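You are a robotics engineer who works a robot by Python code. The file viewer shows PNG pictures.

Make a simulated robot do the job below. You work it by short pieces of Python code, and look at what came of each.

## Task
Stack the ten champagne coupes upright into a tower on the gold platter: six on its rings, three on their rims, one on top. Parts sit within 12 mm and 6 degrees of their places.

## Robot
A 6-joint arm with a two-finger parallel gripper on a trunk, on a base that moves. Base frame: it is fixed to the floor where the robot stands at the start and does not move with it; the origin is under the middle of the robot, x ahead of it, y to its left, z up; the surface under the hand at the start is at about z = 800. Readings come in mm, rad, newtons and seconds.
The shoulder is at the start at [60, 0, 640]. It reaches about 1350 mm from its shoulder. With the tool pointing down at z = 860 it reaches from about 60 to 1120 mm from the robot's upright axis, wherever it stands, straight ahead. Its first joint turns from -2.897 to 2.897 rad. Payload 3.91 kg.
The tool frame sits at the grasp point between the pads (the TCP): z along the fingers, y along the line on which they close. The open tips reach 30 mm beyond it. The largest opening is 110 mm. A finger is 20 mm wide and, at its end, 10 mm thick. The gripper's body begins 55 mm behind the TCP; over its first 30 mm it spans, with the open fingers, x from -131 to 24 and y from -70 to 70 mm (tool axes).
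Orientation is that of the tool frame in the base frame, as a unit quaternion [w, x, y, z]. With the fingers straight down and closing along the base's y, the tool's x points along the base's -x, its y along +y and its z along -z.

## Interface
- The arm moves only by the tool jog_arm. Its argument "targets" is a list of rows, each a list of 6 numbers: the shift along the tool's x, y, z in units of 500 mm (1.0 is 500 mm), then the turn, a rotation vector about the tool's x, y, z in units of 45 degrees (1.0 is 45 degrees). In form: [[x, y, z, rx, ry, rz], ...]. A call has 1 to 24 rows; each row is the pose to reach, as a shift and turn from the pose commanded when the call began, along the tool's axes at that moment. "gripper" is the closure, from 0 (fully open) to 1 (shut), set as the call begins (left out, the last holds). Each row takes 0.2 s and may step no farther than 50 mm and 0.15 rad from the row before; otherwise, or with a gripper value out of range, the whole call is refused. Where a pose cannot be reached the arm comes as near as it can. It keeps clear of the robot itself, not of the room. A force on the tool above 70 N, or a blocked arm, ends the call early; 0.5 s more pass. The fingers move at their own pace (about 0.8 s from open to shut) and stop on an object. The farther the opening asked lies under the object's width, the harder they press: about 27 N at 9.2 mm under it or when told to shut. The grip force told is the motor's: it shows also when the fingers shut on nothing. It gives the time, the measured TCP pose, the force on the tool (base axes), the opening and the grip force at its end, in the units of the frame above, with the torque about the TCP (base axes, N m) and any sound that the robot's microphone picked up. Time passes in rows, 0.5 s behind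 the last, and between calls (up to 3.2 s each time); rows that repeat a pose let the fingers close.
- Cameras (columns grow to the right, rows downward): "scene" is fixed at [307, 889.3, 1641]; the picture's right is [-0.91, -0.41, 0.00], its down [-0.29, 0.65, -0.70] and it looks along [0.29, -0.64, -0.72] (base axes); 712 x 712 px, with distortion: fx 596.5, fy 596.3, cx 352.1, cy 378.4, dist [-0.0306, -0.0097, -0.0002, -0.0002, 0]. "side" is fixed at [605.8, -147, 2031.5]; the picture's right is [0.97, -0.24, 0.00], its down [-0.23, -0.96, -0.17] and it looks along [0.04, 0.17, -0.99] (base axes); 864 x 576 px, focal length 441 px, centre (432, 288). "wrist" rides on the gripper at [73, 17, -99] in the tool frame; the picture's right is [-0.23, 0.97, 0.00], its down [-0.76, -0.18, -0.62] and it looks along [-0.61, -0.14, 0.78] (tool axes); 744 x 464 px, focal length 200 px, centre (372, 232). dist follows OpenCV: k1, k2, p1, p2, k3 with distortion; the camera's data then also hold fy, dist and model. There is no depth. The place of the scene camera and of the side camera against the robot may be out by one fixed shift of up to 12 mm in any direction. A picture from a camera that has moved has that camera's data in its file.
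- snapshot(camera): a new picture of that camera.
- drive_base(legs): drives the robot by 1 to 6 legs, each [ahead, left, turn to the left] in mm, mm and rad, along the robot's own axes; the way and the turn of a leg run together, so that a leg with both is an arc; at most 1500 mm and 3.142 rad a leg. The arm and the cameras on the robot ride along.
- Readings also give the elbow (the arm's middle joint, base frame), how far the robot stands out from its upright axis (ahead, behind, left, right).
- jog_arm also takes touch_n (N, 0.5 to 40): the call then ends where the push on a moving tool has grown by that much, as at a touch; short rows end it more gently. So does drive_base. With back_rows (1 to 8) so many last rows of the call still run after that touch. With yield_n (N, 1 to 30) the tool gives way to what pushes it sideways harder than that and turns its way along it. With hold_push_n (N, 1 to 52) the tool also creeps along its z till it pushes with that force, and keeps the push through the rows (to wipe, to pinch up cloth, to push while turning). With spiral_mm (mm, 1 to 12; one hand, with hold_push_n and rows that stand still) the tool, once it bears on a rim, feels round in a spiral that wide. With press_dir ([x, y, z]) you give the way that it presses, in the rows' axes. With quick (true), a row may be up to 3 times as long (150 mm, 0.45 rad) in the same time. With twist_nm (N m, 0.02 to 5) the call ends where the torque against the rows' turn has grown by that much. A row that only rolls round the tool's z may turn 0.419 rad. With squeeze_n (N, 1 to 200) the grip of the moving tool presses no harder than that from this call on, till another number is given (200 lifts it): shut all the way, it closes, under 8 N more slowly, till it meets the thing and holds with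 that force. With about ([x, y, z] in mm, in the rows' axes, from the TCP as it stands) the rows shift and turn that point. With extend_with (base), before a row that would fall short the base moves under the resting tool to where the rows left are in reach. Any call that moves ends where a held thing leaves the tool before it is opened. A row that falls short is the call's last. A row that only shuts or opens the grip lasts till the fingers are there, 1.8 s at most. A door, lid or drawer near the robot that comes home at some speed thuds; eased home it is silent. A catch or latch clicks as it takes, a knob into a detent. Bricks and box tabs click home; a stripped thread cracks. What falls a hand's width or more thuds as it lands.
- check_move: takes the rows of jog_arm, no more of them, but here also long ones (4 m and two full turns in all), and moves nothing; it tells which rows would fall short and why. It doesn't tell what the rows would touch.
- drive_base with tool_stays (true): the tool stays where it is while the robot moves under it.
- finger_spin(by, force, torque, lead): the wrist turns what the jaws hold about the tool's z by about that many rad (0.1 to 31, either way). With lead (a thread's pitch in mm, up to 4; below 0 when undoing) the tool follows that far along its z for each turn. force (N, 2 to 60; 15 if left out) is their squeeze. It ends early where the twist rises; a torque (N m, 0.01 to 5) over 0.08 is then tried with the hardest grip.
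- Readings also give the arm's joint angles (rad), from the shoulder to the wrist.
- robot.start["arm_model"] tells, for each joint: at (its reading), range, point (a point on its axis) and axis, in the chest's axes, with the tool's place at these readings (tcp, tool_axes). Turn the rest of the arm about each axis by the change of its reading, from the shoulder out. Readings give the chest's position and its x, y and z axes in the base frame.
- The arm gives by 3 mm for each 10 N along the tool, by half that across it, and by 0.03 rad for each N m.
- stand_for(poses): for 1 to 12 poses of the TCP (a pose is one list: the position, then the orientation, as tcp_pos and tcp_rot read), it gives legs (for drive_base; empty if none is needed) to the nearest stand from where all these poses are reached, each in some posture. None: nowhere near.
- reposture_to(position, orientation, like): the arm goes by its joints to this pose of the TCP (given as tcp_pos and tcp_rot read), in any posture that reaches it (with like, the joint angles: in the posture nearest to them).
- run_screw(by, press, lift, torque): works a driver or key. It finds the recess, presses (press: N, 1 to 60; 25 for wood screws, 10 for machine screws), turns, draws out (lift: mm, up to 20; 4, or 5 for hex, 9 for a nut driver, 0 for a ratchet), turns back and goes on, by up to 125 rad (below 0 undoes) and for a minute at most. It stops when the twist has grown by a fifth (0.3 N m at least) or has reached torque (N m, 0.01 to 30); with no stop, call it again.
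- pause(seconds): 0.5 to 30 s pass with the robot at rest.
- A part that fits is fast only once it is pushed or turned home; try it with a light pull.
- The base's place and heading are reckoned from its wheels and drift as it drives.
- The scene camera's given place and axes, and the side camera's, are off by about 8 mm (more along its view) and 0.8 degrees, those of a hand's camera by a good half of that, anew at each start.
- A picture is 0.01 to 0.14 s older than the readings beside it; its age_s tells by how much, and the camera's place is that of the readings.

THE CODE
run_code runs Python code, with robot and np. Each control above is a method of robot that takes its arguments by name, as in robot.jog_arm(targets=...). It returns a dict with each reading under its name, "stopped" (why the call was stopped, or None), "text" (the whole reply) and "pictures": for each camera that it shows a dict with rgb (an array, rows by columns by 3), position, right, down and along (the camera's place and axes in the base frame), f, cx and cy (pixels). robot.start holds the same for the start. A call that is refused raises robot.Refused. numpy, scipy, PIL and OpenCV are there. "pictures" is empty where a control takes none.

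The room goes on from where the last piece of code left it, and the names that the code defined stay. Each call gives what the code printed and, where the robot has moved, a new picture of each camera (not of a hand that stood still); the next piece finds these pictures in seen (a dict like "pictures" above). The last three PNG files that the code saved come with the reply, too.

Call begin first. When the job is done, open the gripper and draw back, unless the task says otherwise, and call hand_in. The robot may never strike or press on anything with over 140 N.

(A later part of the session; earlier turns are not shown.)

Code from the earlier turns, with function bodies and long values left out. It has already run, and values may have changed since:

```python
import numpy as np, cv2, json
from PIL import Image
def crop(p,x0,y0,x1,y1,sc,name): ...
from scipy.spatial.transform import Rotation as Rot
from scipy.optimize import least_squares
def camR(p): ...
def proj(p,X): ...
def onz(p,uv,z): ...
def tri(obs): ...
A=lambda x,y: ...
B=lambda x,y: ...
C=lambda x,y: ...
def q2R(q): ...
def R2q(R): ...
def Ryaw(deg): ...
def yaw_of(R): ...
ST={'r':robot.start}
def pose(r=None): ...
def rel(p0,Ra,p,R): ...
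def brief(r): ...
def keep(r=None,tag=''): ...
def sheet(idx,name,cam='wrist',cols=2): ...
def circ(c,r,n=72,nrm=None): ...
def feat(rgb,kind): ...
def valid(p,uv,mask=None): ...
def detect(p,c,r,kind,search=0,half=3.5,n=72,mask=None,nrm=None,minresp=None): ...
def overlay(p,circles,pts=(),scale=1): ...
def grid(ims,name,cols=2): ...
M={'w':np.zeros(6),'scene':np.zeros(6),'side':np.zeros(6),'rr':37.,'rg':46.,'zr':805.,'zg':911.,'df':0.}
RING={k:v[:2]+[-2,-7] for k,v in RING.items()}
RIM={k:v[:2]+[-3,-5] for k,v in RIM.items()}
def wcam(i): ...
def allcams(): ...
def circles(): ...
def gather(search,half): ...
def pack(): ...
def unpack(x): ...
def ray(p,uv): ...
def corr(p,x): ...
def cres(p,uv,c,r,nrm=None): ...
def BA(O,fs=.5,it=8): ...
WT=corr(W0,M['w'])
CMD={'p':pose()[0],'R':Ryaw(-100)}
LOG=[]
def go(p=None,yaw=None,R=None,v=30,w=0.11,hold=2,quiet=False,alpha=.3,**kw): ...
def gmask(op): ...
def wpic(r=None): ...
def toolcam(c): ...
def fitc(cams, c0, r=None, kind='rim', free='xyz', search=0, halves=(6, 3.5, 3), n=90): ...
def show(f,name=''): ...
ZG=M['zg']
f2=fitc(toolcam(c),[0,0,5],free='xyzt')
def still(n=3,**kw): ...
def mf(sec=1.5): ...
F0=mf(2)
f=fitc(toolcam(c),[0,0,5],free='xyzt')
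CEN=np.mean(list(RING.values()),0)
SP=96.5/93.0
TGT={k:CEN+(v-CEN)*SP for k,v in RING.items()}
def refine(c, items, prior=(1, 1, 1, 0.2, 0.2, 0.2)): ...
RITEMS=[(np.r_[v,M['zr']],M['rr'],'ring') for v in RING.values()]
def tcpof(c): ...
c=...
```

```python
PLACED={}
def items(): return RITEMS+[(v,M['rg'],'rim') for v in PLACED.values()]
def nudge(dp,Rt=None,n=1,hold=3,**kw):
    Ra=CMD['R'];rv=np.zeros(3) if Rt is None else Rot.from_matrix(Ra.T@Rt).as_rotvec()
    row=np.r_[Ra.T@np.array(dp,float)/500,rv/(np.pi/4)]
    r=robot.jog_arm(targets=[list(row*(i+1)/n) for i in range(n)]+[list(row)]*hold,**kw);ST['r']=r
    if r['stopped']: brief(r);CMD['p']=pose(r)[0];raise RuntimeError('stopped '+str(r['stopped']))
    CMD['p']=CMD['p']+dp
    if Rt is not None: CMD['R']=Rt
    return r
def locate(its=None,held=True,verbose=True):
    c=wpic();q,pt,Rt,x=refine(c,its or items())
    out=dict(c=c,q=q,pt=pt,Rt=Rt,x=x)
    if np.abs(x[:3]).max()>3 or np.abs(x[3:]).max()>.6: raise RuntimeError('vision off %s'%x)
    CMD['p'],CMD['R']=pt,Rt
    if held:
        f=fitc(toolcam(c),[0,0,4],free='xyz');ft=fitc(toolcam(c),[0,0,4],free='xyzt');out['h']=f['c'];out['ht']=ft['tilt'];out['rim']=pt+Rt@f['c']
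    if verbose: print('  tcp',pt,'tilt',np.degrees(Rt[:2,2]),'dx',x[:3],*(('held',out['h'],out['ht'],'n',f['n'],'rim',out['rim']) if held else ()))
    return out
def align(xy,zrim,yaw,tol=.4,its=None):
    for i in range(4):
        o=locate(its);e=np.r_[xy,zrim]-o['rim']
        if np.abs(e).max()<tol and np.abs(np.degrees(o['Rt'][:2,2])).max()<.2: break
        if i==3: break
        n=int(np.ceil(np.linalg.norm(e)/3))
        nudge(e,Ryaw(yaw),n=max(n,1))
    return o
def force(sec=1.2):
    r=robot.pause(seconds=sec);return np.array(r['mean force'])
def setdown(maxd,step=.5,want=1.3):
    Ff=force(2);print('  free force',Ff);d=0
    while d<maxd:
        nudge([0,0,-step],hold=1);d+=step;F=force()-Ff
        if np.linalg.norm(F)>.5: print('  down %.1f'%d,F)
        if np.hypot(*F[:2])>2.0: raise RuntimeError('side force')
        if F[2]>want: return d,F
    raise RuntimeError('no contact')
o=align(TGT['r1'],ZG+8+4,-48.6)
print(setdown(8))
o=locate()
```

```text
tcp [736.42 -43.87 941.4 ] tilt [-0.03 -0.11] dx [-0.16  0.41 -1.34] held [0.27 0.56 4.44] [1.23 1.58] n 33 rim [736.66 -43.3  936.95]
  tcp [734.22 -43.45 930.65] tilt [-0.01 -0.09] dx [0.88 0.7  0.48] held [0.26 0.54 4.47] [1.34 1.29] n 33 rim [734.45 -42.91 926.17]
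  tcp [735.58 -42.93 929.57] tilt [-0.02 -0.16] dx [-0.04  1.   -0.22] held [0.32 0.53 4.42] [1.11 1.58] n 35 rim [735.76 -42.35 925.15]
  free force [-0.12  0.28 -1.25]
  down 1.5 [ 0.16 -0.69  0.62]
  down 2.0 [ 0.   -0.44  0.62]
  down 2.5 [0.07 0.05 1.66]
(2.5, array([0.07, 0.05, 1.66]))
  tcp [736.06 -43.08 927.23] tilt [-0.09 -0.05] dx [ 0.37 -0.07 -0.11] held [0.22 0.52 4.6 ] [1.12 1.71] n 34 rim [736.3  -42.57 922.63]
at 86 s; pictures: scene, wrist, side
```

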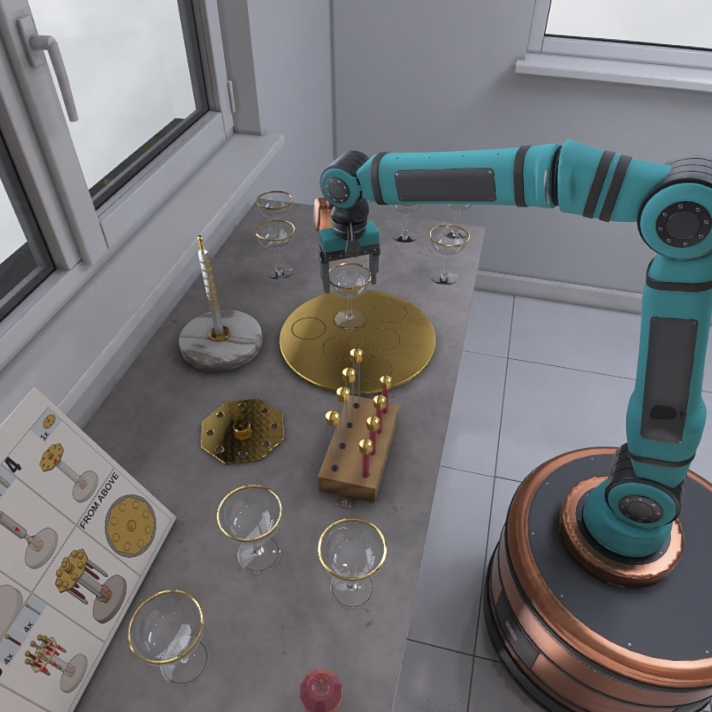

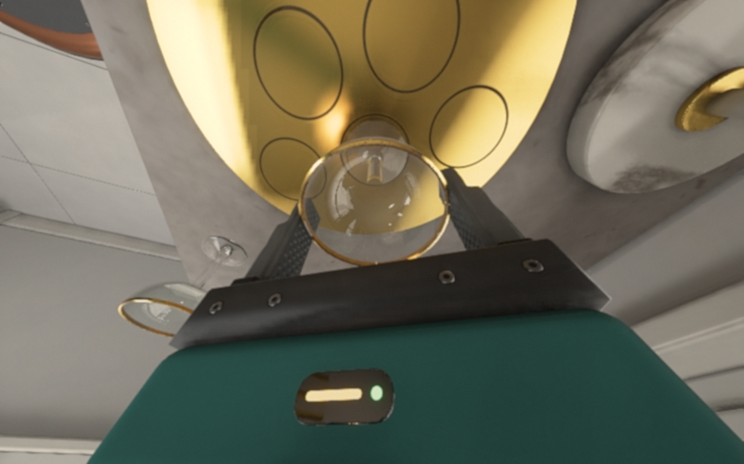

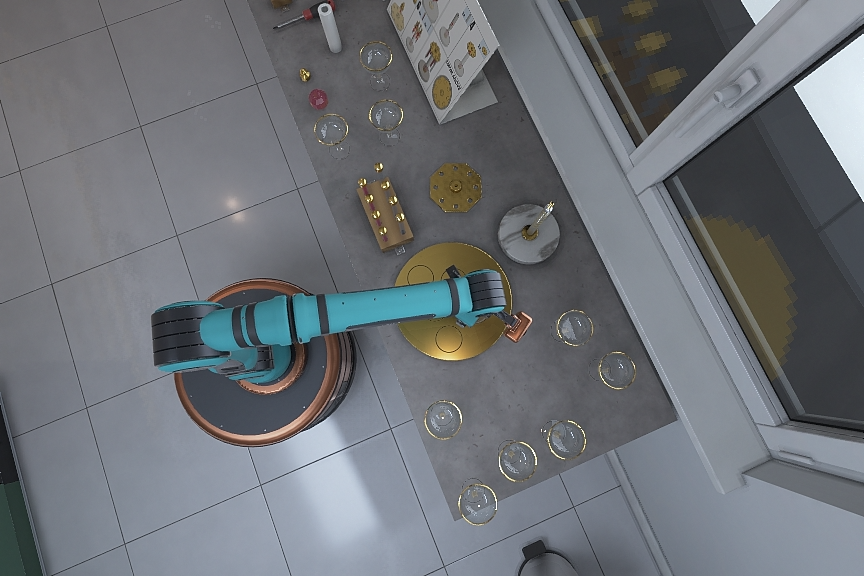

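```python
def release(yaw,up=65):
    still(4,gripper=1-94/110)
    still(3,gripper=0)
    go(CMD['p']+[0,0,up],yaw,v=12)
def verify(k,guess,its=None,save='a.png'):
    o=locate(its,held=False);q=o['q']
    f=fitc(q,guess,free='xyz');show(f,k);show(fitc(q,guess,free='xyzt'),k)
    if save: Image.fromarray(overlay(q,[(f['c'],M['rg'])],f['U'],2)[:620,300:1200]).save(save)
    return f['c']
release(-48.6)
PLACED['r1']=verify('r1',o['rim']);print(TGT['r1'])
crop(ST['r']['pictures'].get('scene') or robot.snapshot(camera='scene')['pictures']['scene'],270,210,450,400,5,'b.png')
```

```text
t 87.2 p [737.1 -42.1 926.7] yaw -48.5 tilt [-0.27  0.25] F [0.3, 0.1, 0.5] open 93.7 gf 0.0 stop None []
t 88.2 p [735.5 -41.5 927.1] yaw -48.7 tilt [-0.15 -0.06] F [-1.4, 0.8, 0.1] open 109.6 gf 0.0 stop None []
t 90.3 p [735.2 -41.8 991.3] yaw -49.0 tilt [0.15 0.06] F [-0.6, 0.3, -0.6] open 109.6 gf 0.0 stop None []
  tcp [735.62 -42.27 990.48] tilt [0.27 0.11] dx [ 0.48 -0.48  0.19]
r1 c [735.32 -41.98 925.4 ] tilt [0. 0.] n 47 med 0.42
r1 c [734.79 -40.49 930.52] tilt [ 1.02 -5.89] n 52 med 0.35
[735.85 -42.59]
at 90 s; pictures: scene, wrist, side, a.png, b.png
```

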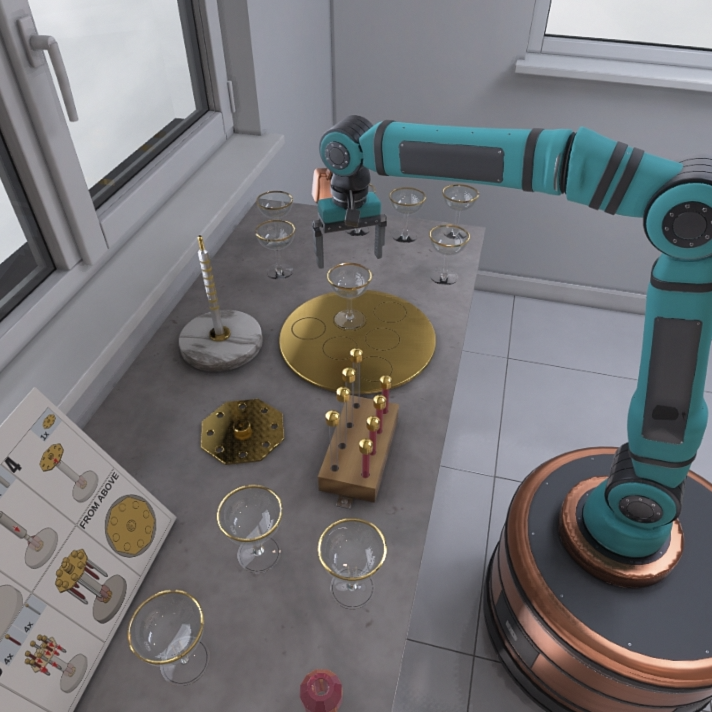

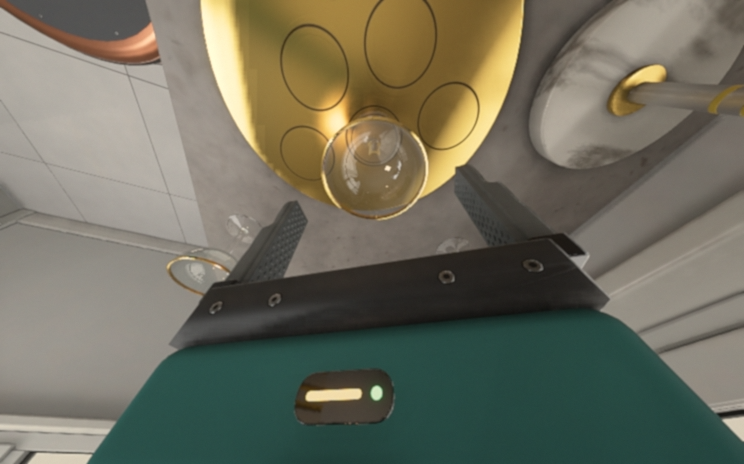

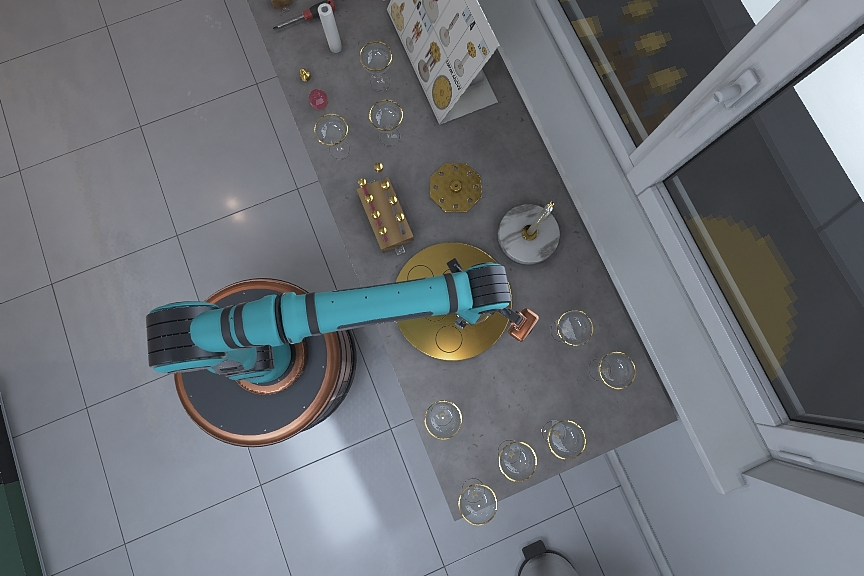

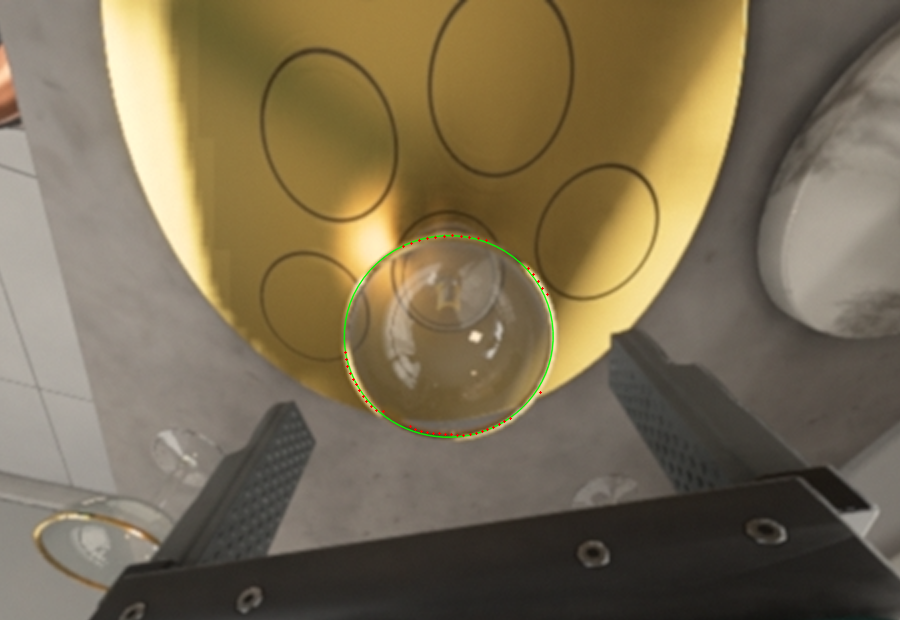

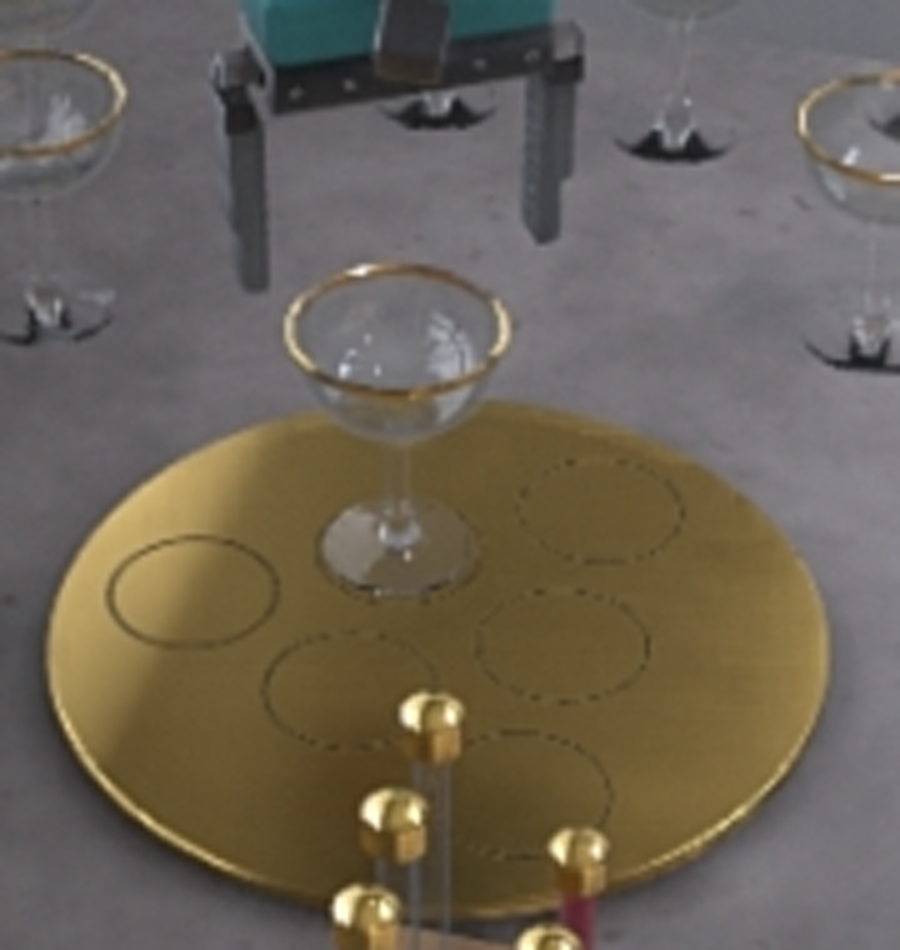

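```python
Z1=923.0
PLACED['r1']=np.r_[736.0,-42.4,Z1]
FREE={k:np.r_[v,ZG] for k,v in RIM.items() if k!='E'}
STATIC={'rod':(955,130,14,1060),'marble':(955,130,88,830),'pins1':(619,181,15,942),'pins2':(559,201,15,920),'pins3':(585,260,75,945),'pins4':(570,330,60,945),'tube':(539,844,22,985),'ball':(468,650,28,850),'plate':(780,310,85,840)}
def box(x,y,z,st=10):
    g=[np.linspace(a,b,max(2,int((b-a)/st)+1)) for a,b in(x,y,z)];return np.array(np.meshgrid(*g)).reshape(3,-1).T
HB=np.vstack([box((-131,24),(-72,72),(-85,-55),12),box((-150,-85),(-50,50),(-150,-55),15),box((50,105),(-10,45),(-130,-78),15)])
def hand(op):
    return np.vstack([HB]+[box((-10,10),(op/2,op/2+10),(0,30),5)*[1,s,1] for s in(1,-1)]+[box((-11,11),(op/2,op/2+20),(-55,8),8)*[1,s,1] for s in(1,-1)])
GL=np.vstack([circ([0,0,z],r_,36) for z,r_ in((3,45.3),(15,44),(25,41),(35,33),(44,15),(80,6),(115,33),(119,33),(119,15))])
def clearance(p,R,held,skip=()):
    X=np.vstack([hand(90),GL]) if held else hand(110);X=p+X@R.T;out={}
    ob={k:(v[0],v[1],45.3,v[2]+2) for k,v in {**FREE,**PLACED}.items()};ob.update(STATIC)
    for k,(x,y,r_,zt) in ob.items():
        if k in skip: continue
        dr=np.hypot(X[:,0]-x,X[:,1]-y)-r_;dz=X[:,2]-zt
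        out[k]=np.where((dr>0)&(dz>0),np.hypot(dr,dz),np.maximum(dr,dz)).min()
    dr=1160-.0605*X[:,1]-X[:,0];dz=X[:,2]-931;out['sill']=np.where((dr>0)&(dz>0),np.hypot(dr,dz),np.maximum(dr,dz)).min()
    # leaning card
    a=np.array([789.6,522.3,804]);e1=np.array([-.2,.98,0]);e2=np.array([938.2,545,1059])-a;L=np.linalg.norm(e2);e2=e2/L;e2=e2-e1*(e1@e2);e2/=np.linalg.norm(e2);nn=np.cross(e1,e2)
    Y=X-a;u,v_,w_=Y@e1,Y@e2,Y@nn
    out['card']=np.sqrt((u-np.clip(u,0,500))**2+(v_-np.clip(v_,0,L))**2+w_**2).min()
    k=min(out,key=out.get);return out[k],k
def pathclear(p0,R0_,p1,R1,held,skip=()):
    rv=Rot.from_matrix(R0_.T@R1).as_rotvec()
    return min(clearance(p0+(p1-p0)*t,R0_@Rot.from_rotvec(rv*t).as_matrix(),held,skip) for t in np.linspace(0,1,25))
HELD=[False]
def sgo(p,yaw,need=12,skip=(),**kw):
    p=np.array(p,float);cl=pathclear(CMD['p'],CMD['R'],p,Ryaw(yaw),HELD[0],skip)
    ck=robot.check_move(targets=[rel(CMD['p'],CMD['R'],CMD['p']+(p-CMD['p'])*t,CMD['R']@Rot.from_rotvec(Rot.from_matrix(CMD['R'].T@Ryaw(yaw)).as_rotvec()*t).as_matrix()) for t in(.25,.5,.75,1)])['text']
    if cl[0]<need or 'every row is in reach' not in ck: raise RuntimeError('not moved: %s %s'%(cl,ck))
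    print('[clear %.0f %s]'%cl,end=' ')
    r=go(p,yaw,**kw)
    if r['stopped']: raise RuntimeError('stopped')
    return r
def center_on(k,yaw,dz,tol=.7):
    for i in range(3):
        c=wpic();f=fitc(toolcam(c),CMD['R'].T@(FREE[k]-CMD['p']),free='xyz',search=0);h=f['c']
        print('  in tool',h,'n',f['n'],'med %.2f'%f['med'])
        if f['med']>.8 or f['n']<35 or np.linalg.norm(h-[0,0,dz])>8: raise RuntimeError('bad fit')
        CMD['p']=FREE[k]-CMD['R']@h
        if np.abs(h[:2]).max()<tol and abs(h[2]-dz)<1.5 or i==2: return h
        nudge(CMD['R']@(h-[0,0,dz]),Ryaw(yaw),n=2)
def grab(k,yaw):
    still(3,gripper=1-97/110);still(8,gripper=1,squeeze_n=7);r=still(4,gripper=1,squeeze_n=12)
    if not 85<r['opening']<92: raise RuntimeError('odd opening')
    HELD[0]=True;FREE.pop(k)
    go(CMD['p']+[0,0,12],yaw,v=4);print('  force',force())
    t=toolcam(wpic());show(fitc(t,[0,0,4],free='xyz'),'  held');show(fitc(t,[0,0,4],free='xyzt'),'  held')
def pick(k,yaw):
    sgo(FREE[k]+[0,0,50],yaw,v=14);center_on(k,yaw,50,tol=1.5)
    sgo(FREE[k]+[0,0,4.5],yaw,v=9,need=6);center_on(k,yaw,4.5)
    grab(k,yaw)
sgo(np.r_[FREE['F'][:2],995],-15)
pick('F',-15)
```

```text
[clear 36 r1] t 93.6 p [ 972.3 -152.9  994. ] yaw -15.1 tilt [-0.23  0.03] F [0.0, 0.9, -0.2] open 109.6 gf 0.0 stop None []
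[clear 20 F] t 95.1 p [ 973.5 -150.5  962.7] yaw -15.1 tilt [-0.23  0.03] F [-0.5, 0.2, 0.4] open 109.6 gf 0.0 stop None []
  in tool [-0.36 -1.82 49.51] n 89 med 0.25
  in tool [ 0.1   0.78 49.69] n 90 med 0.29
[clear 9 F] t 98.5 p [ 973.9 -153.5  917.3] yaw -15.1 tilt [-0.23  0.03] F [0.5, 0.4, -0.4] open 109.6 gf 0.1 stop None []
  in tool [0.9  0.23 4.62] n 69 med 0.38
  in tool [-0.02 -0.16  5.05] n 68 med 0.36
t 100.7 p [ 973.5 -152.9  919. ] yaw -14.9 tilt [0.06 0.45] F [-0.4, 0.0, -0.5] open 96.8 gf 0.1 stop None []
t 103.1 p [ 973.8 -152.7  919.6] yaw -14.9 tilt [0.03 0.23] F [0.9, 0.3, 2.5] open 89.6 gf 5.4 stop None []
t 104.0 p [ 973.6 -152.7  919.6] yaw -14.6 tilt [0.16 0.33] F [1.0, 1.1, 2.0] open 89.4 gf 10.0 stop None []
t 105.5 p [ 973.1 -153.   930.4] yaw -14.6 tilt [0.04 0.34] F [-1.1, 0.2, -1.5] open 89.4 gf 10.5 stop None []
  force [-0.29 -0.11 -1.13]
  held c [ 0.39 -0.55  6.08] tilt [0. 0.] n 54 med 0.28
  held c [ 0.72 -0.33  5.2 ] tilt [ 1.73 -0.08] n 55 med 0.29
at 107 s; pictures: scene, wrist, side
```

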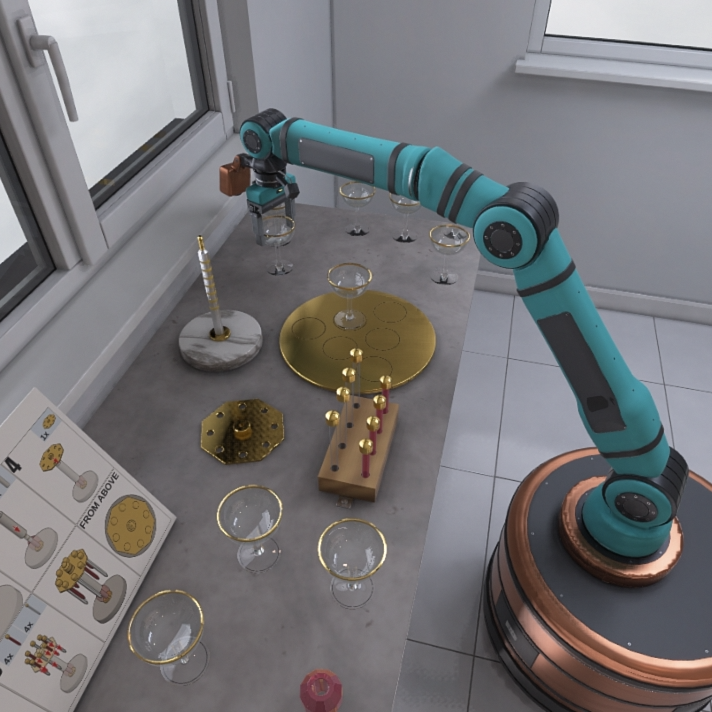

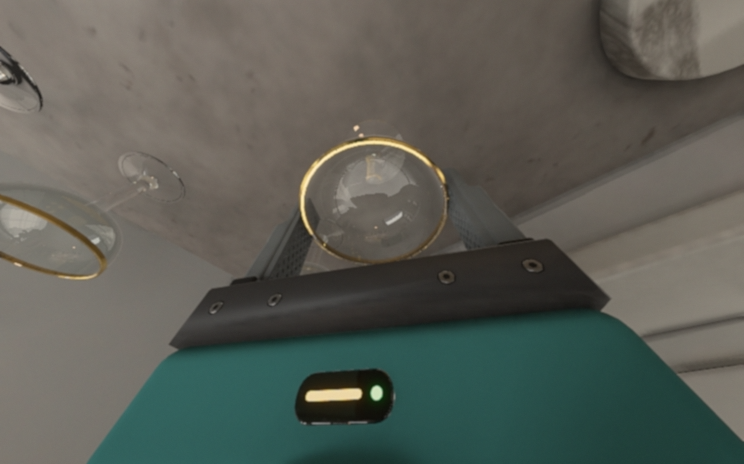

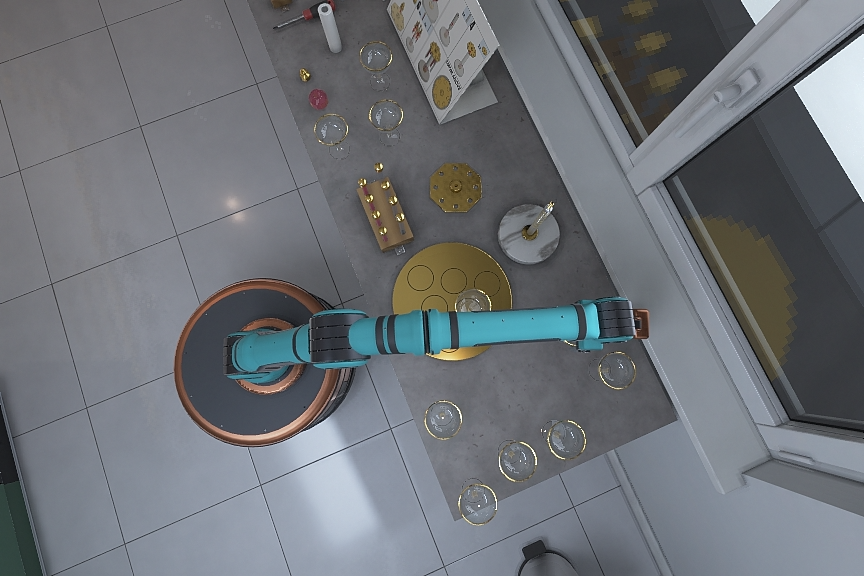

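```python
def items(): return RITEMS
def place(k,xy,zc,yaw,ztr,its=None):
    sgo(np.r_[xy,ztr],yaw,v=22)
    o=locate(its)
    sgo(np.r_[xy-(o['rim']-o['pt'])[:2],zc+5+30],yaw,v=14,need=8 if ztr>zc+100 and False else 3)
    o=align(xy,zc+25,yaw,tol=.5,its=its)
    nudge([0,0,-22],n=7)
    o=align(xy,zc+2.5,yaw,its=its)
    print(setdown(6))
    return locate(its)
sgo([900,-150,1000],-15,v=14)
sgo([800,-80,1075],0,v=20)
o=place('r4',TGT['r4'],Z1,71.4,1075);print(TGT['r4'])
```

```text
[clear 53 G] t 109.3 p [ 900.8 -150.1 1001.5] yaw -15.1 tilt [-0.33  0.16] F [-0.2, 0.6, -2.0] open 89.4 gf 9.7 stop None []
[clear 24 r1] t 111.8 p [ 799.8  -80.7 1074.8] yaw -0.1 tilt [-0.   -0.11] F [0.1, -0.4, -1.0] open 89.4 gf 9.8 stop None []
[clear 31 r1] t 116.0 p [ 715.    52.3 1073. ] yaw 71.6 tilt [0. 0.] F [0.6, 0.6, -1.9] open 89.4 gf 10.2 stop None []
  tcp [ 714.18   52.45 1073.25] tilt [-0.16 -0.05] dx [ 0.04  0.49 -0.8 ] held [ 1.54 -0.37  5.23] [-0.59  3.49] n 31 rim [ 714.03   50.87 1068.03]
[clear 14 r1] t 118.7 p [718.2  53.6 959.6] yaw 71.4 tilt [0.35 0.11] F [-0.5, -0.7, -1.0] open 89.4 gf 10.4 stop None []
  tcp [717.03  52.85 959.37] tilt [0.38 0.22] dx [-1.21  0.13  0.41] held [ 1.42 -0.52  5.9 ] [ 0.73 -1.5 ] n 35 rim [717.11  51.36 953.47]
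  tcp [717.32  52.83 953.55] tilt [-0.17 -0.03] dx [-0.63 -0.56 -0.08] held [ 1.43 -0.68  6.08] [ 1.38 -1.47] n 37 rim [717.49  51.25 947.47]
  tcp [716.78  54.1  954.1 ] tilt [-0.24 -0.09] dx [-0.51  0.18 -0.09] held [ 1.44 -0.59  5.99] [ 1.36 -1.48] n 37 rim [716.85  52.53 948.11]
  tcp [715.83  53.25 953.79] tilt [0.15 0.15] dx [-0.6   0.14 -0.95] held [ 1.47 -0.68  6.02] [ 1.29 -1.49] n 37 rim [716.03  51.66 947.76]
  tcp [716.6   53.34 932.27] tilt [0.18 0.17] dx [-0.88  0.35 -0.44] held [ 1.41 -0.73  6.25] [ 2.24 -1.09] n 40 rim [716.86  51.8  926.02]
  tcp [716.71  53.17 931.6 ] tilt [0.14 0.15] dx [-0.19  0.49 -0.44] held [ 1.37 -0.8   6.31] [ 2.29 -1.09] n 38 rim [717.05  51.63 925.29]
  tcp [716.54  53.72 931.56] tilt [-0.15 -0.37] dx [-0.49 -0.06  0.48] held [ 1.32 -0.57  6.47] [ 2.41 -0.96] n 42 rim [716.64  52.25 925.1 ]
  tcp [716.45  53.49 931.95] tilt [ 0.23 -0.22] dx [ 0.39 -0.63 -0.34] held [ 1.33 -0.78  6.33] [ 2.31 -1.07] n 38 rim [716.79  51.96 925.63]
  free force [ 0.1   0.12 -1.33]
  down 3.0 [-0.09 -0.72  1.94]
(3.0, array([-0.09, -0.72,  1.94]))
  tcp [716.02  54.3  929.61] tilt [ 0.19 -0.12] dx [ 0.28  0.08 -0.49] held [ 1.34 -0.71  6.39] [ 2.24 -1.03] n 39 rim [716.3   52.79 923.22]
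[716.68  52.03]
at 139 s; pictures: scene, wrist, side
```

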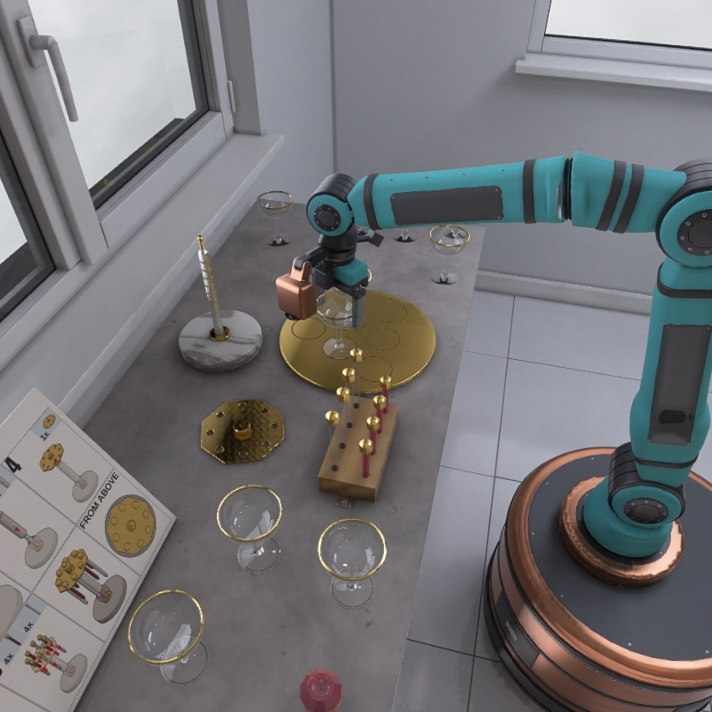

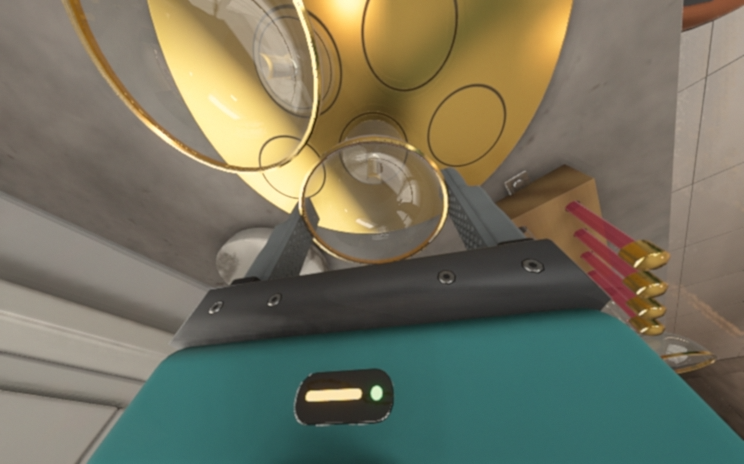

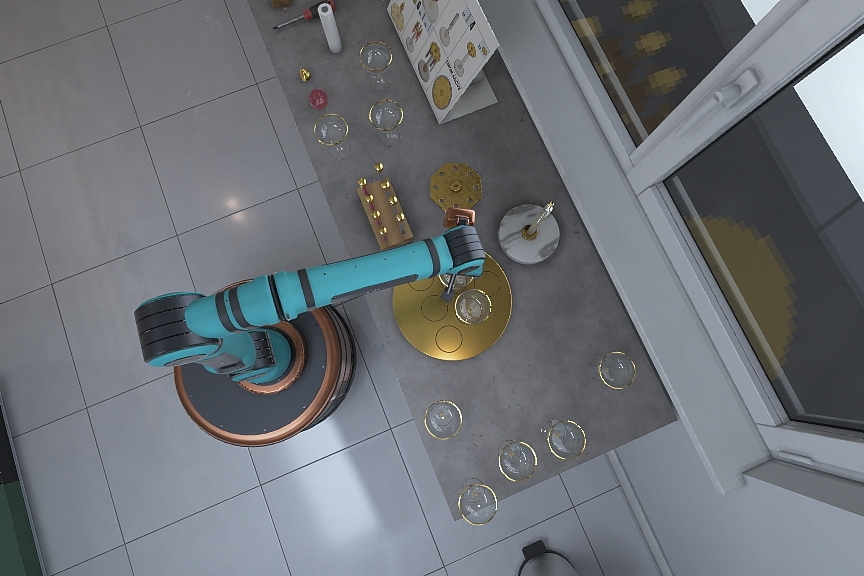

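```python
release(71.4);HELD[0]=False
PLACED['r4']=np.r_[o['rim'][:2],Z1]
def check_placed(keys=None,save='a.png'):
    o=locate(held=False);q=o['q'];U=[]
    for k in keys or PLACED:
        f=fitc(q,PLACED[k],free='xy',halves=(3.5,3));show(f,'  '+k)
        if f: U+=f['U']
    Image.fromarray(overlay(q,[(v,M['rg']) for v in PLACED.values()],U,2)[:620,200:1300]).save(save)
check_placed()
yG=np.degrees(np.arctan2(FREE['G'][1],FREE['G'][0]-60));uG=np.r_[np.cos(np.radians(yG)),np.sin(np.radians(yG)),0];print(yG)
sgo([850,-150,1010],yG,v=25)
sgo(FREE['G']-45*uG+[0,0,55],yG,v=14)
c=wpic();show(fitc(c,FREE['G']),'G world');print(FREE['G'])
p0,Ra=CMD['p'],CMD['R']
for d,z in((30,45),(15,30),(5,15),(0,4.5),(0,17)):
    print(d,z,robot.check_move(targets=[rel(p0,Ra,FREE['G']-d*uG+[0,0,z],Ryaw(yG))])['text'])
print(ST['r']['text'])
```

```text
t 140.0 p [718.1  54.2 927.9] yaw 71.6 tilt [ 0.13 -0.19] F [0.4, 0.1, 0.3] open 94.3 gf 0.0 stop None []
t 141.0 p [718.2  53.8 928.2] yaw 71.6 tilt [ 0.04 -0.25] F [-0.4, -0.4, -0.2] open 110.5 gf 0.1 stop None []
t 143.1 p [718.   52.5 994.6] yaw 71.2 tilt [-0.07  0.09] F [0.5, 0.6, -0.1] open 110.5 gf 0.0 stop None []
  tcp [715.97  52.89 993.85] tilt [-0.07  0.11] dx [ 0.09 -0.77  0.42]
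  r1 c [735.63 -42.65 923.  ] tilt [0. 0.] n 22 med 0.20
  r4 c [715.7   53.97 923.  ] tilt [0. 0.] n 33 med 0.39
-15.734436639901697
[clear 40 r4] t 147.3 p [ 851.1 -150.1 1011. ] yaw -16.0 tilt [-0.11  0.02] F [0.6, -0.3, 0.2] open 110.5 gf 0.0 stop None []
[clear 30 G] t 151.1 p [1001.5 -264.7  968.5] yaw -16.0 tilt [-0.1   0.13] F [-0.1, -0.1, -0.2] open 110.5 gf 0.1 stop None []
G world c [1044.91 -277.56  912.55] tilt [0. 0.] n 88 med 0.23
[1044.46 -277.36  913.21]
30 45 every row is in reach
15 30 every row is in reach
5 15 every row is in reach
0 4.5 every row is in reach
0 17 every row is in reach
time: 151.1
tcp_pos: [1001.5, -264.7, 968.5]
tcp_rot: [-0.001, 0.139, 0.99, 0.001]
wrist_force: [-0.1, -0.1, -0.2]
mean force: [-0.22, 0.28, 0.35]
ft_torque: [0.0, -0.02, 0.02]
opening: 110.5
gripper_force: 0.1
joint angles: [0.274, 0.757, 0.0, 0.635, 0.002, 1.744, 0.005]
elbow: [483.6, -120.6, 1039.9]
joints allow a turn about the tool's z of: [2.967, -2.967]
robot x, y, heading: [1.4, -2.8, 0.0]
stands out: [1142.0, 304.0, 305.0, 335.0]
chest position: [62.9, -1.0, 639.2]
chest axes: [[1.0, 0.0, -0.006], [0.0, 1.0, 0.0014], [0.006, -0.0014, 1.0]]
at 151 s; pictures: scene, wrist, side, a.png
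```

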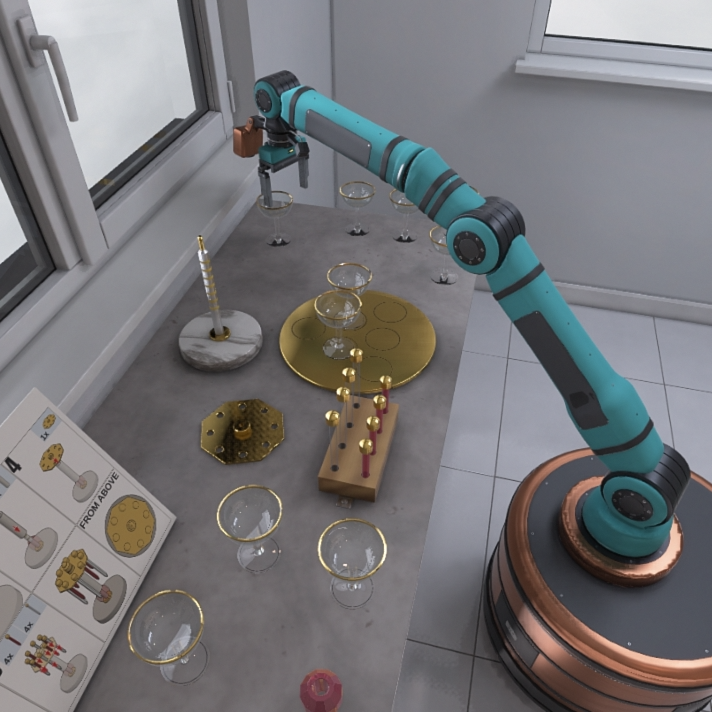

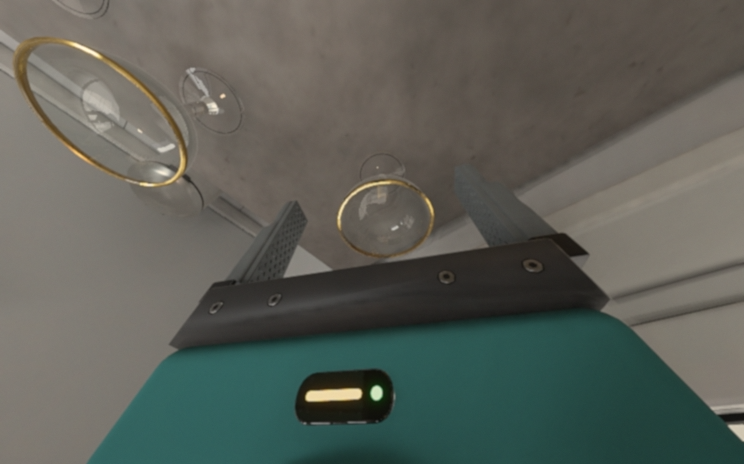

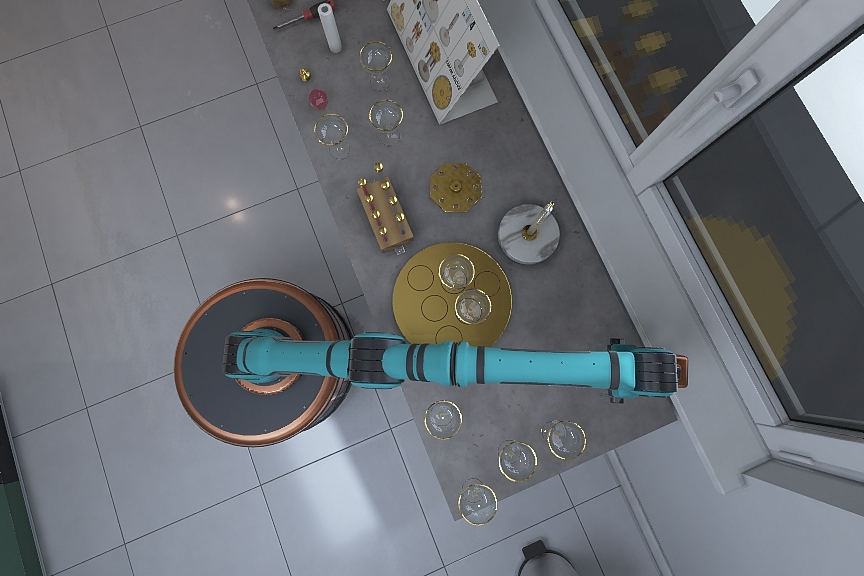

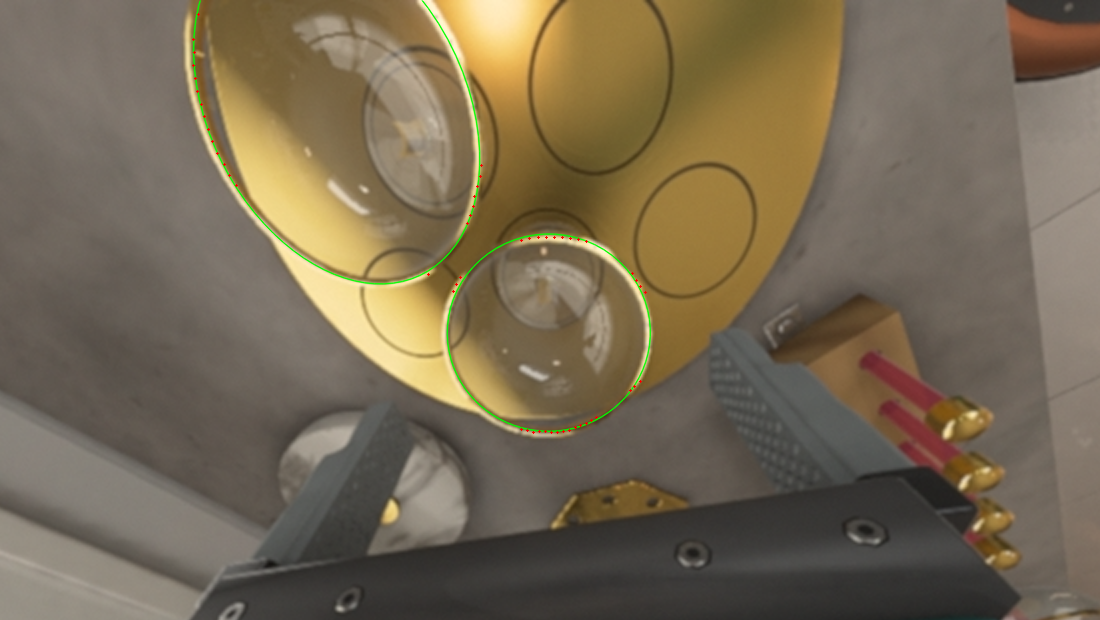

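```python
PLACED['r4']=np.r_[716.1,53.7,Z1]
HOFF={}
def grab(k,yaw,lift=(0,0,12)):
    still(3,gripper=1-97/110);still(8,gripper=1,squeeze_n=7);r=still(4,gripper=1,squeeze_n=12)
    if not 85<r['opening']<92: raise RuntimeError('odd opening')
    HELD[0]=True;FREE.pop(k)
    go(CMD['p']+lift,yaw,v=4);print('  force',force())
    t=toolcam(wpic());f=fitc(t,[0,0,4],free='xyz');show(f,'  held');ft=fitc(t,[0,0,4],free='xyzt');show(ft,'  held');HOFF['h']=f['c'];HOFF['t']=ft['tilt']
sgo(FREE['G']-15*uG+[0,0,25],yG,v=5,need=6);print(ST['r']['elbow'])
c=wpic();show(fitc(toolcam(c),[-15,0,25]),'G tool')
sgo(FREE['G']+[0,0,4.5],yG,v=3,need=6,hold=3);print(ST['r']['elbow'],ST['r']['joint angles'])
center_on('G',yG,4.5)
```

```text
[clear 10 G] t 153.8 p [1031.9 -272.4  937.6] yaw -16.0 tilt [-0.1   0.13] F [0.4, -0.4, 0.5] open 110.5 gf 0.0 stop None []
[516.6, -128.9, 998.5]
G tool c [-14.67  -0.42  25.35] tilt [0. 0.] n 90 med 0.39
[clear 9 G] t 156.7 p [1044.6 -276.9  919.5] yaw -16.0 tilt [-0.1   0.13] F [0.0, 0.2, 0.4] open 110.5 gf 0.1 stop None []
[529.4, -133.7, 977.9] [0.274, 0.89, 0.0, 0.482, 0.002, 1.766, 0.003]
  in tool [0.83 0.13 5.21] n 67 med 0.37
  in tool [-0.41  0.48  4.24] n 62 med 0.32
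at 158 s; pictures: scene, wrist, side
```

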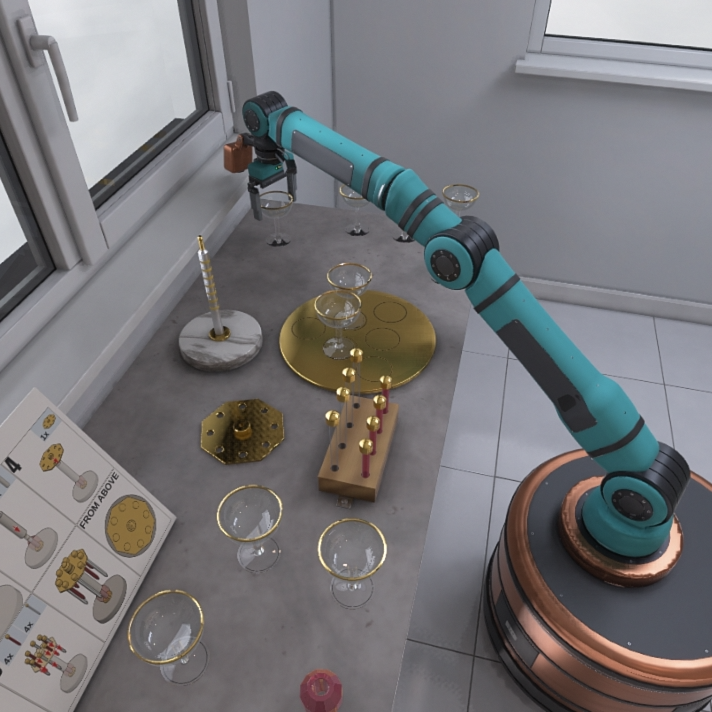

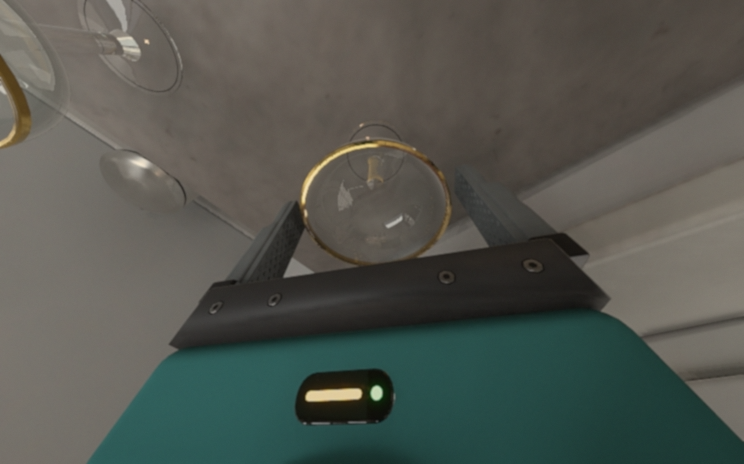

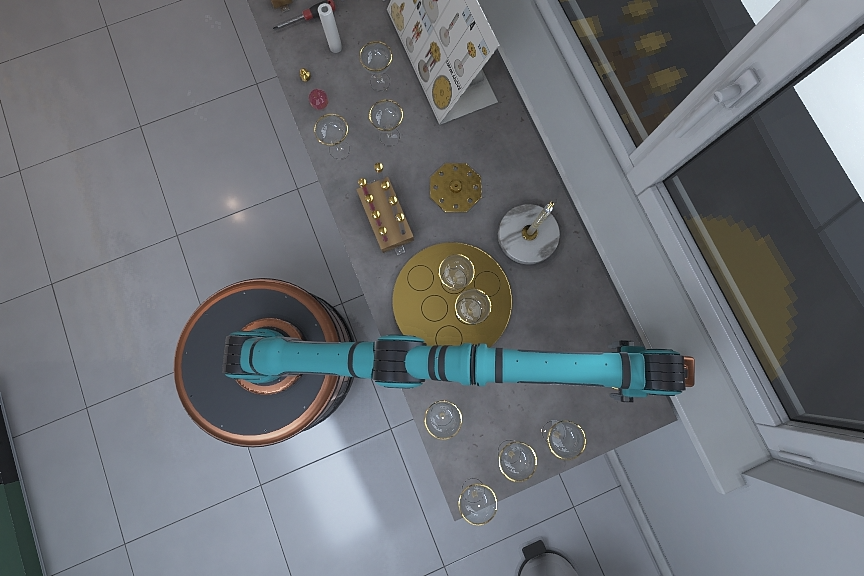

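```python
def locate(its=None,held=True,verbose=True):
    c=wpic();q,pt,Rt,x=refine(c,its or items(),prior=(.7,.7,.7,.1,.1,.1))
    out=dict(c=c,q=q,pt=pt,Rt=Rt,x=x)
    if np.abs(x[:3]).max()>3 or np.abs(x[3:]).max()>.6: raise RuntimeError('vision off %s'%x)
    CMD['p'],CMD['R']=pt,Rt
    if held:
        f=fitc(toolcam(c),HOFF['h'],free='xyz',halves=(3.5,3));out['h']=f['c'];out['rim']=pt+Rt@HOFF['h']
        if np.abs(f['c']-HOFF['h']).max()>3: raise RuntimeError('shifted in grip? %s %s'%(f['c'],HOFF['h']))
    if verbose: print('  tcp',pt,'tilt',np.degrees(Rt[:2,2]),'dx',x[:3],*(('held now',out['h'],'rim',out['rim']) if held else ()))
    return out
def align(xy,zrim,yaw,tol=.5,its=None):
    for i in range(4):
        o=locate(its);e=np.r_[xy,zrim]-o['rim']
        bad=np.abs(np.degrees(o['Rt'][:2,2])).max()>.35
        if np.abs(e[:2]).max()<tol and abs(e[2])<1 and not bad or i==3: break
        nudge(e,Ryaw(yaw) if bad else None,n=max(int(np.ceil(np.linalg.norm(e)/3)),1))
    return o
grab('G',yG,lift=-3*uG+[0,0,10])
sgo(CMD['p']-60*uG+[0,0,45],yG,v=7)
sgo([850,-200,1020],yG,v=18)
sgo([760,-130,1080],0,v=18)
o=place('r3',TGT['r3'],Z1,11.4,1080);print(TGT['r3'])
```

```text
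t 159.2 p [1044.3 -277.1  917.5] yaw -15.5 tilt [-0.03 -0.23] F [-1.1, -0.6, 0.3] open 96.7 gf 0.2 stop None []
t 161.3 p [1044.5 -277.3  917.5] yaw -15.4 tilt [-0.24 -0.08] F [-0.3, 0.6, 0.4] open 89.4 gf 5.2 stop None []
t 162.9 p [1043.1 -277.1  918.1] yaw -15.4 tilt [-0.24 -0.08] F [-1.1, -0.3, 0.4] open 89.5 gf 10.0 stop None []
t 164.4 p [1040.5 -275.2  929. ] yaw -15.4 tilt [-0.24 -0.08] F [-0.3, -0.2, -2.0] open 89.5 gf 9.9 stop None []
  force [-0.01 -0.05 -1.01]
  held c [-0.28  0.02  4.2 ] tilt [0. 0.] n 49 med 0.38
  held c [0.29 0.33 3.01] tilt [ 2.47 -0.21] n 48 med 0.33
[clear 52 sill] t 168.7 p [ 981.4 -260.4  972.7] yaw -15.5 tilt [ 0.33 -0.16] F [-0.9, 0.3, -1.6] open 89.5 gf 10.2 stop None []
[clear 84 D] t 171.4 p [ 846.3 -198.9 1018.6] yaw -15.4 tilt [ 0.33 -0.16] F [-0.1, 0.3, -1.9] open 89.5 gf 10.2 stop None []
[clear 37 r1] t 174.5 p [ 760.9 -129.6 1080.9] yaw -0.0 tilt [0.23 0.  ] F [0.8, 0.8, -1.0] open 89.5 gf 10.3 stop None []
[clear 36 r1] t 177.1 p [ 646.3  -11.  1079.6] yaw 11.3 tilt [-0.1  -0.13] F [0.2, 0.5, -1.0] open 89.5 gf 10.1 stop None []
  tcp [ 644.89  -11.21 1080.61] tilt [-0.11 -0.11] dx [0.46 0.48 0.16] held now [-0.48  0.22  3.8 ] rim [ 645.16  -11.14 1076.41]
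[clear 13 r1] t 180.0 p [645.1 -11.1 956.1] yaw 11.3 tilt [-0.1  -0.13] F [-0.5, 0.1, -1.3] open 89.5 gf 10.7 stop None []
Traceback (most recent call last):
  File "code22", line 23, in <module>
    o=place('r3',TGT['r3'],Z1,11.4,1080);print(TGT['r3'])
  File "code19", line 7, in place
    o=align(xy,zc+25,yaw,tol=.5,its=its)
  File "code22", line 14, in align
    o=locate(its);e=np.r_[xy,zrim]-o['rim']
  File "code22", line 9, in locate
    if np.abs(f['c']-HOFF['h']).max()>3: raise RuntimeError('shifted in grip? %s %s'%(f['c'],HOFF['h']))
                                         ^^^^^^^^^^^^^^^^^^^^^^^^^^^^^^^^^^^^^^^^^^^^^^^^^^^^^^^^^^^^^^^
RuntimeError: shifted in grip? [ 1.53  0.54 -5.11] [-0.28  0.02  4.2 ]
at 180 s; pictures: scene, wrist, side
```

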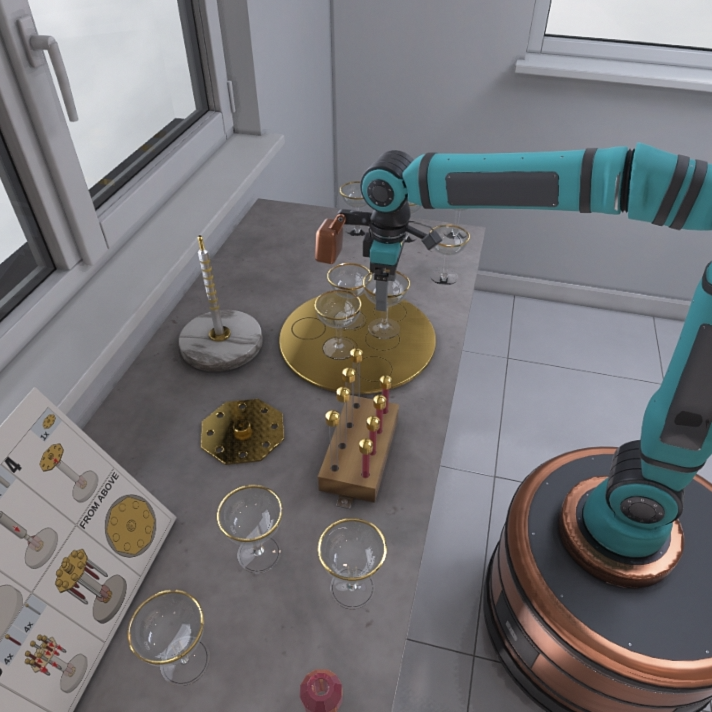

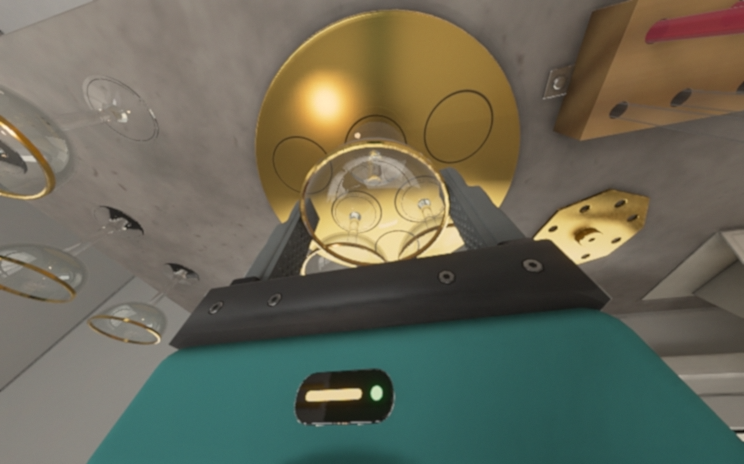

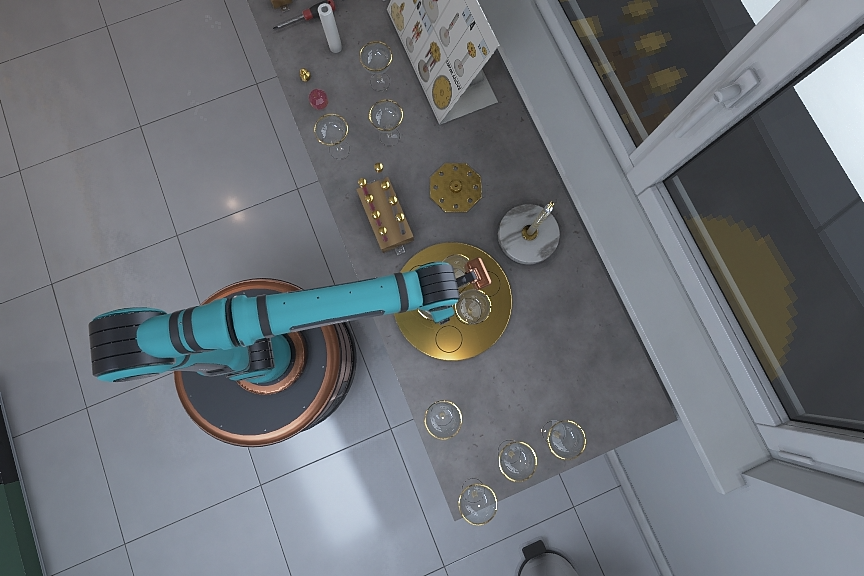

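```python
t=toolcam(wpic());f=fitc(t,HOFF['h'],free='xyz',halves=(3.5,3));show(f)
Image.fromarray(overlay(t,[(HOFF['h'],M['rg'])],f['U'],5)[550:1450,1350:2450]).save('a.png')
print(force())
```

```text
c [ 1.6   0.54 -5.21] tilt [0. 0.] n 23 med 0.38
[-0.14  0.22 -1.18]
at 181 s; pictures: scene, wrist, side, a.png
```

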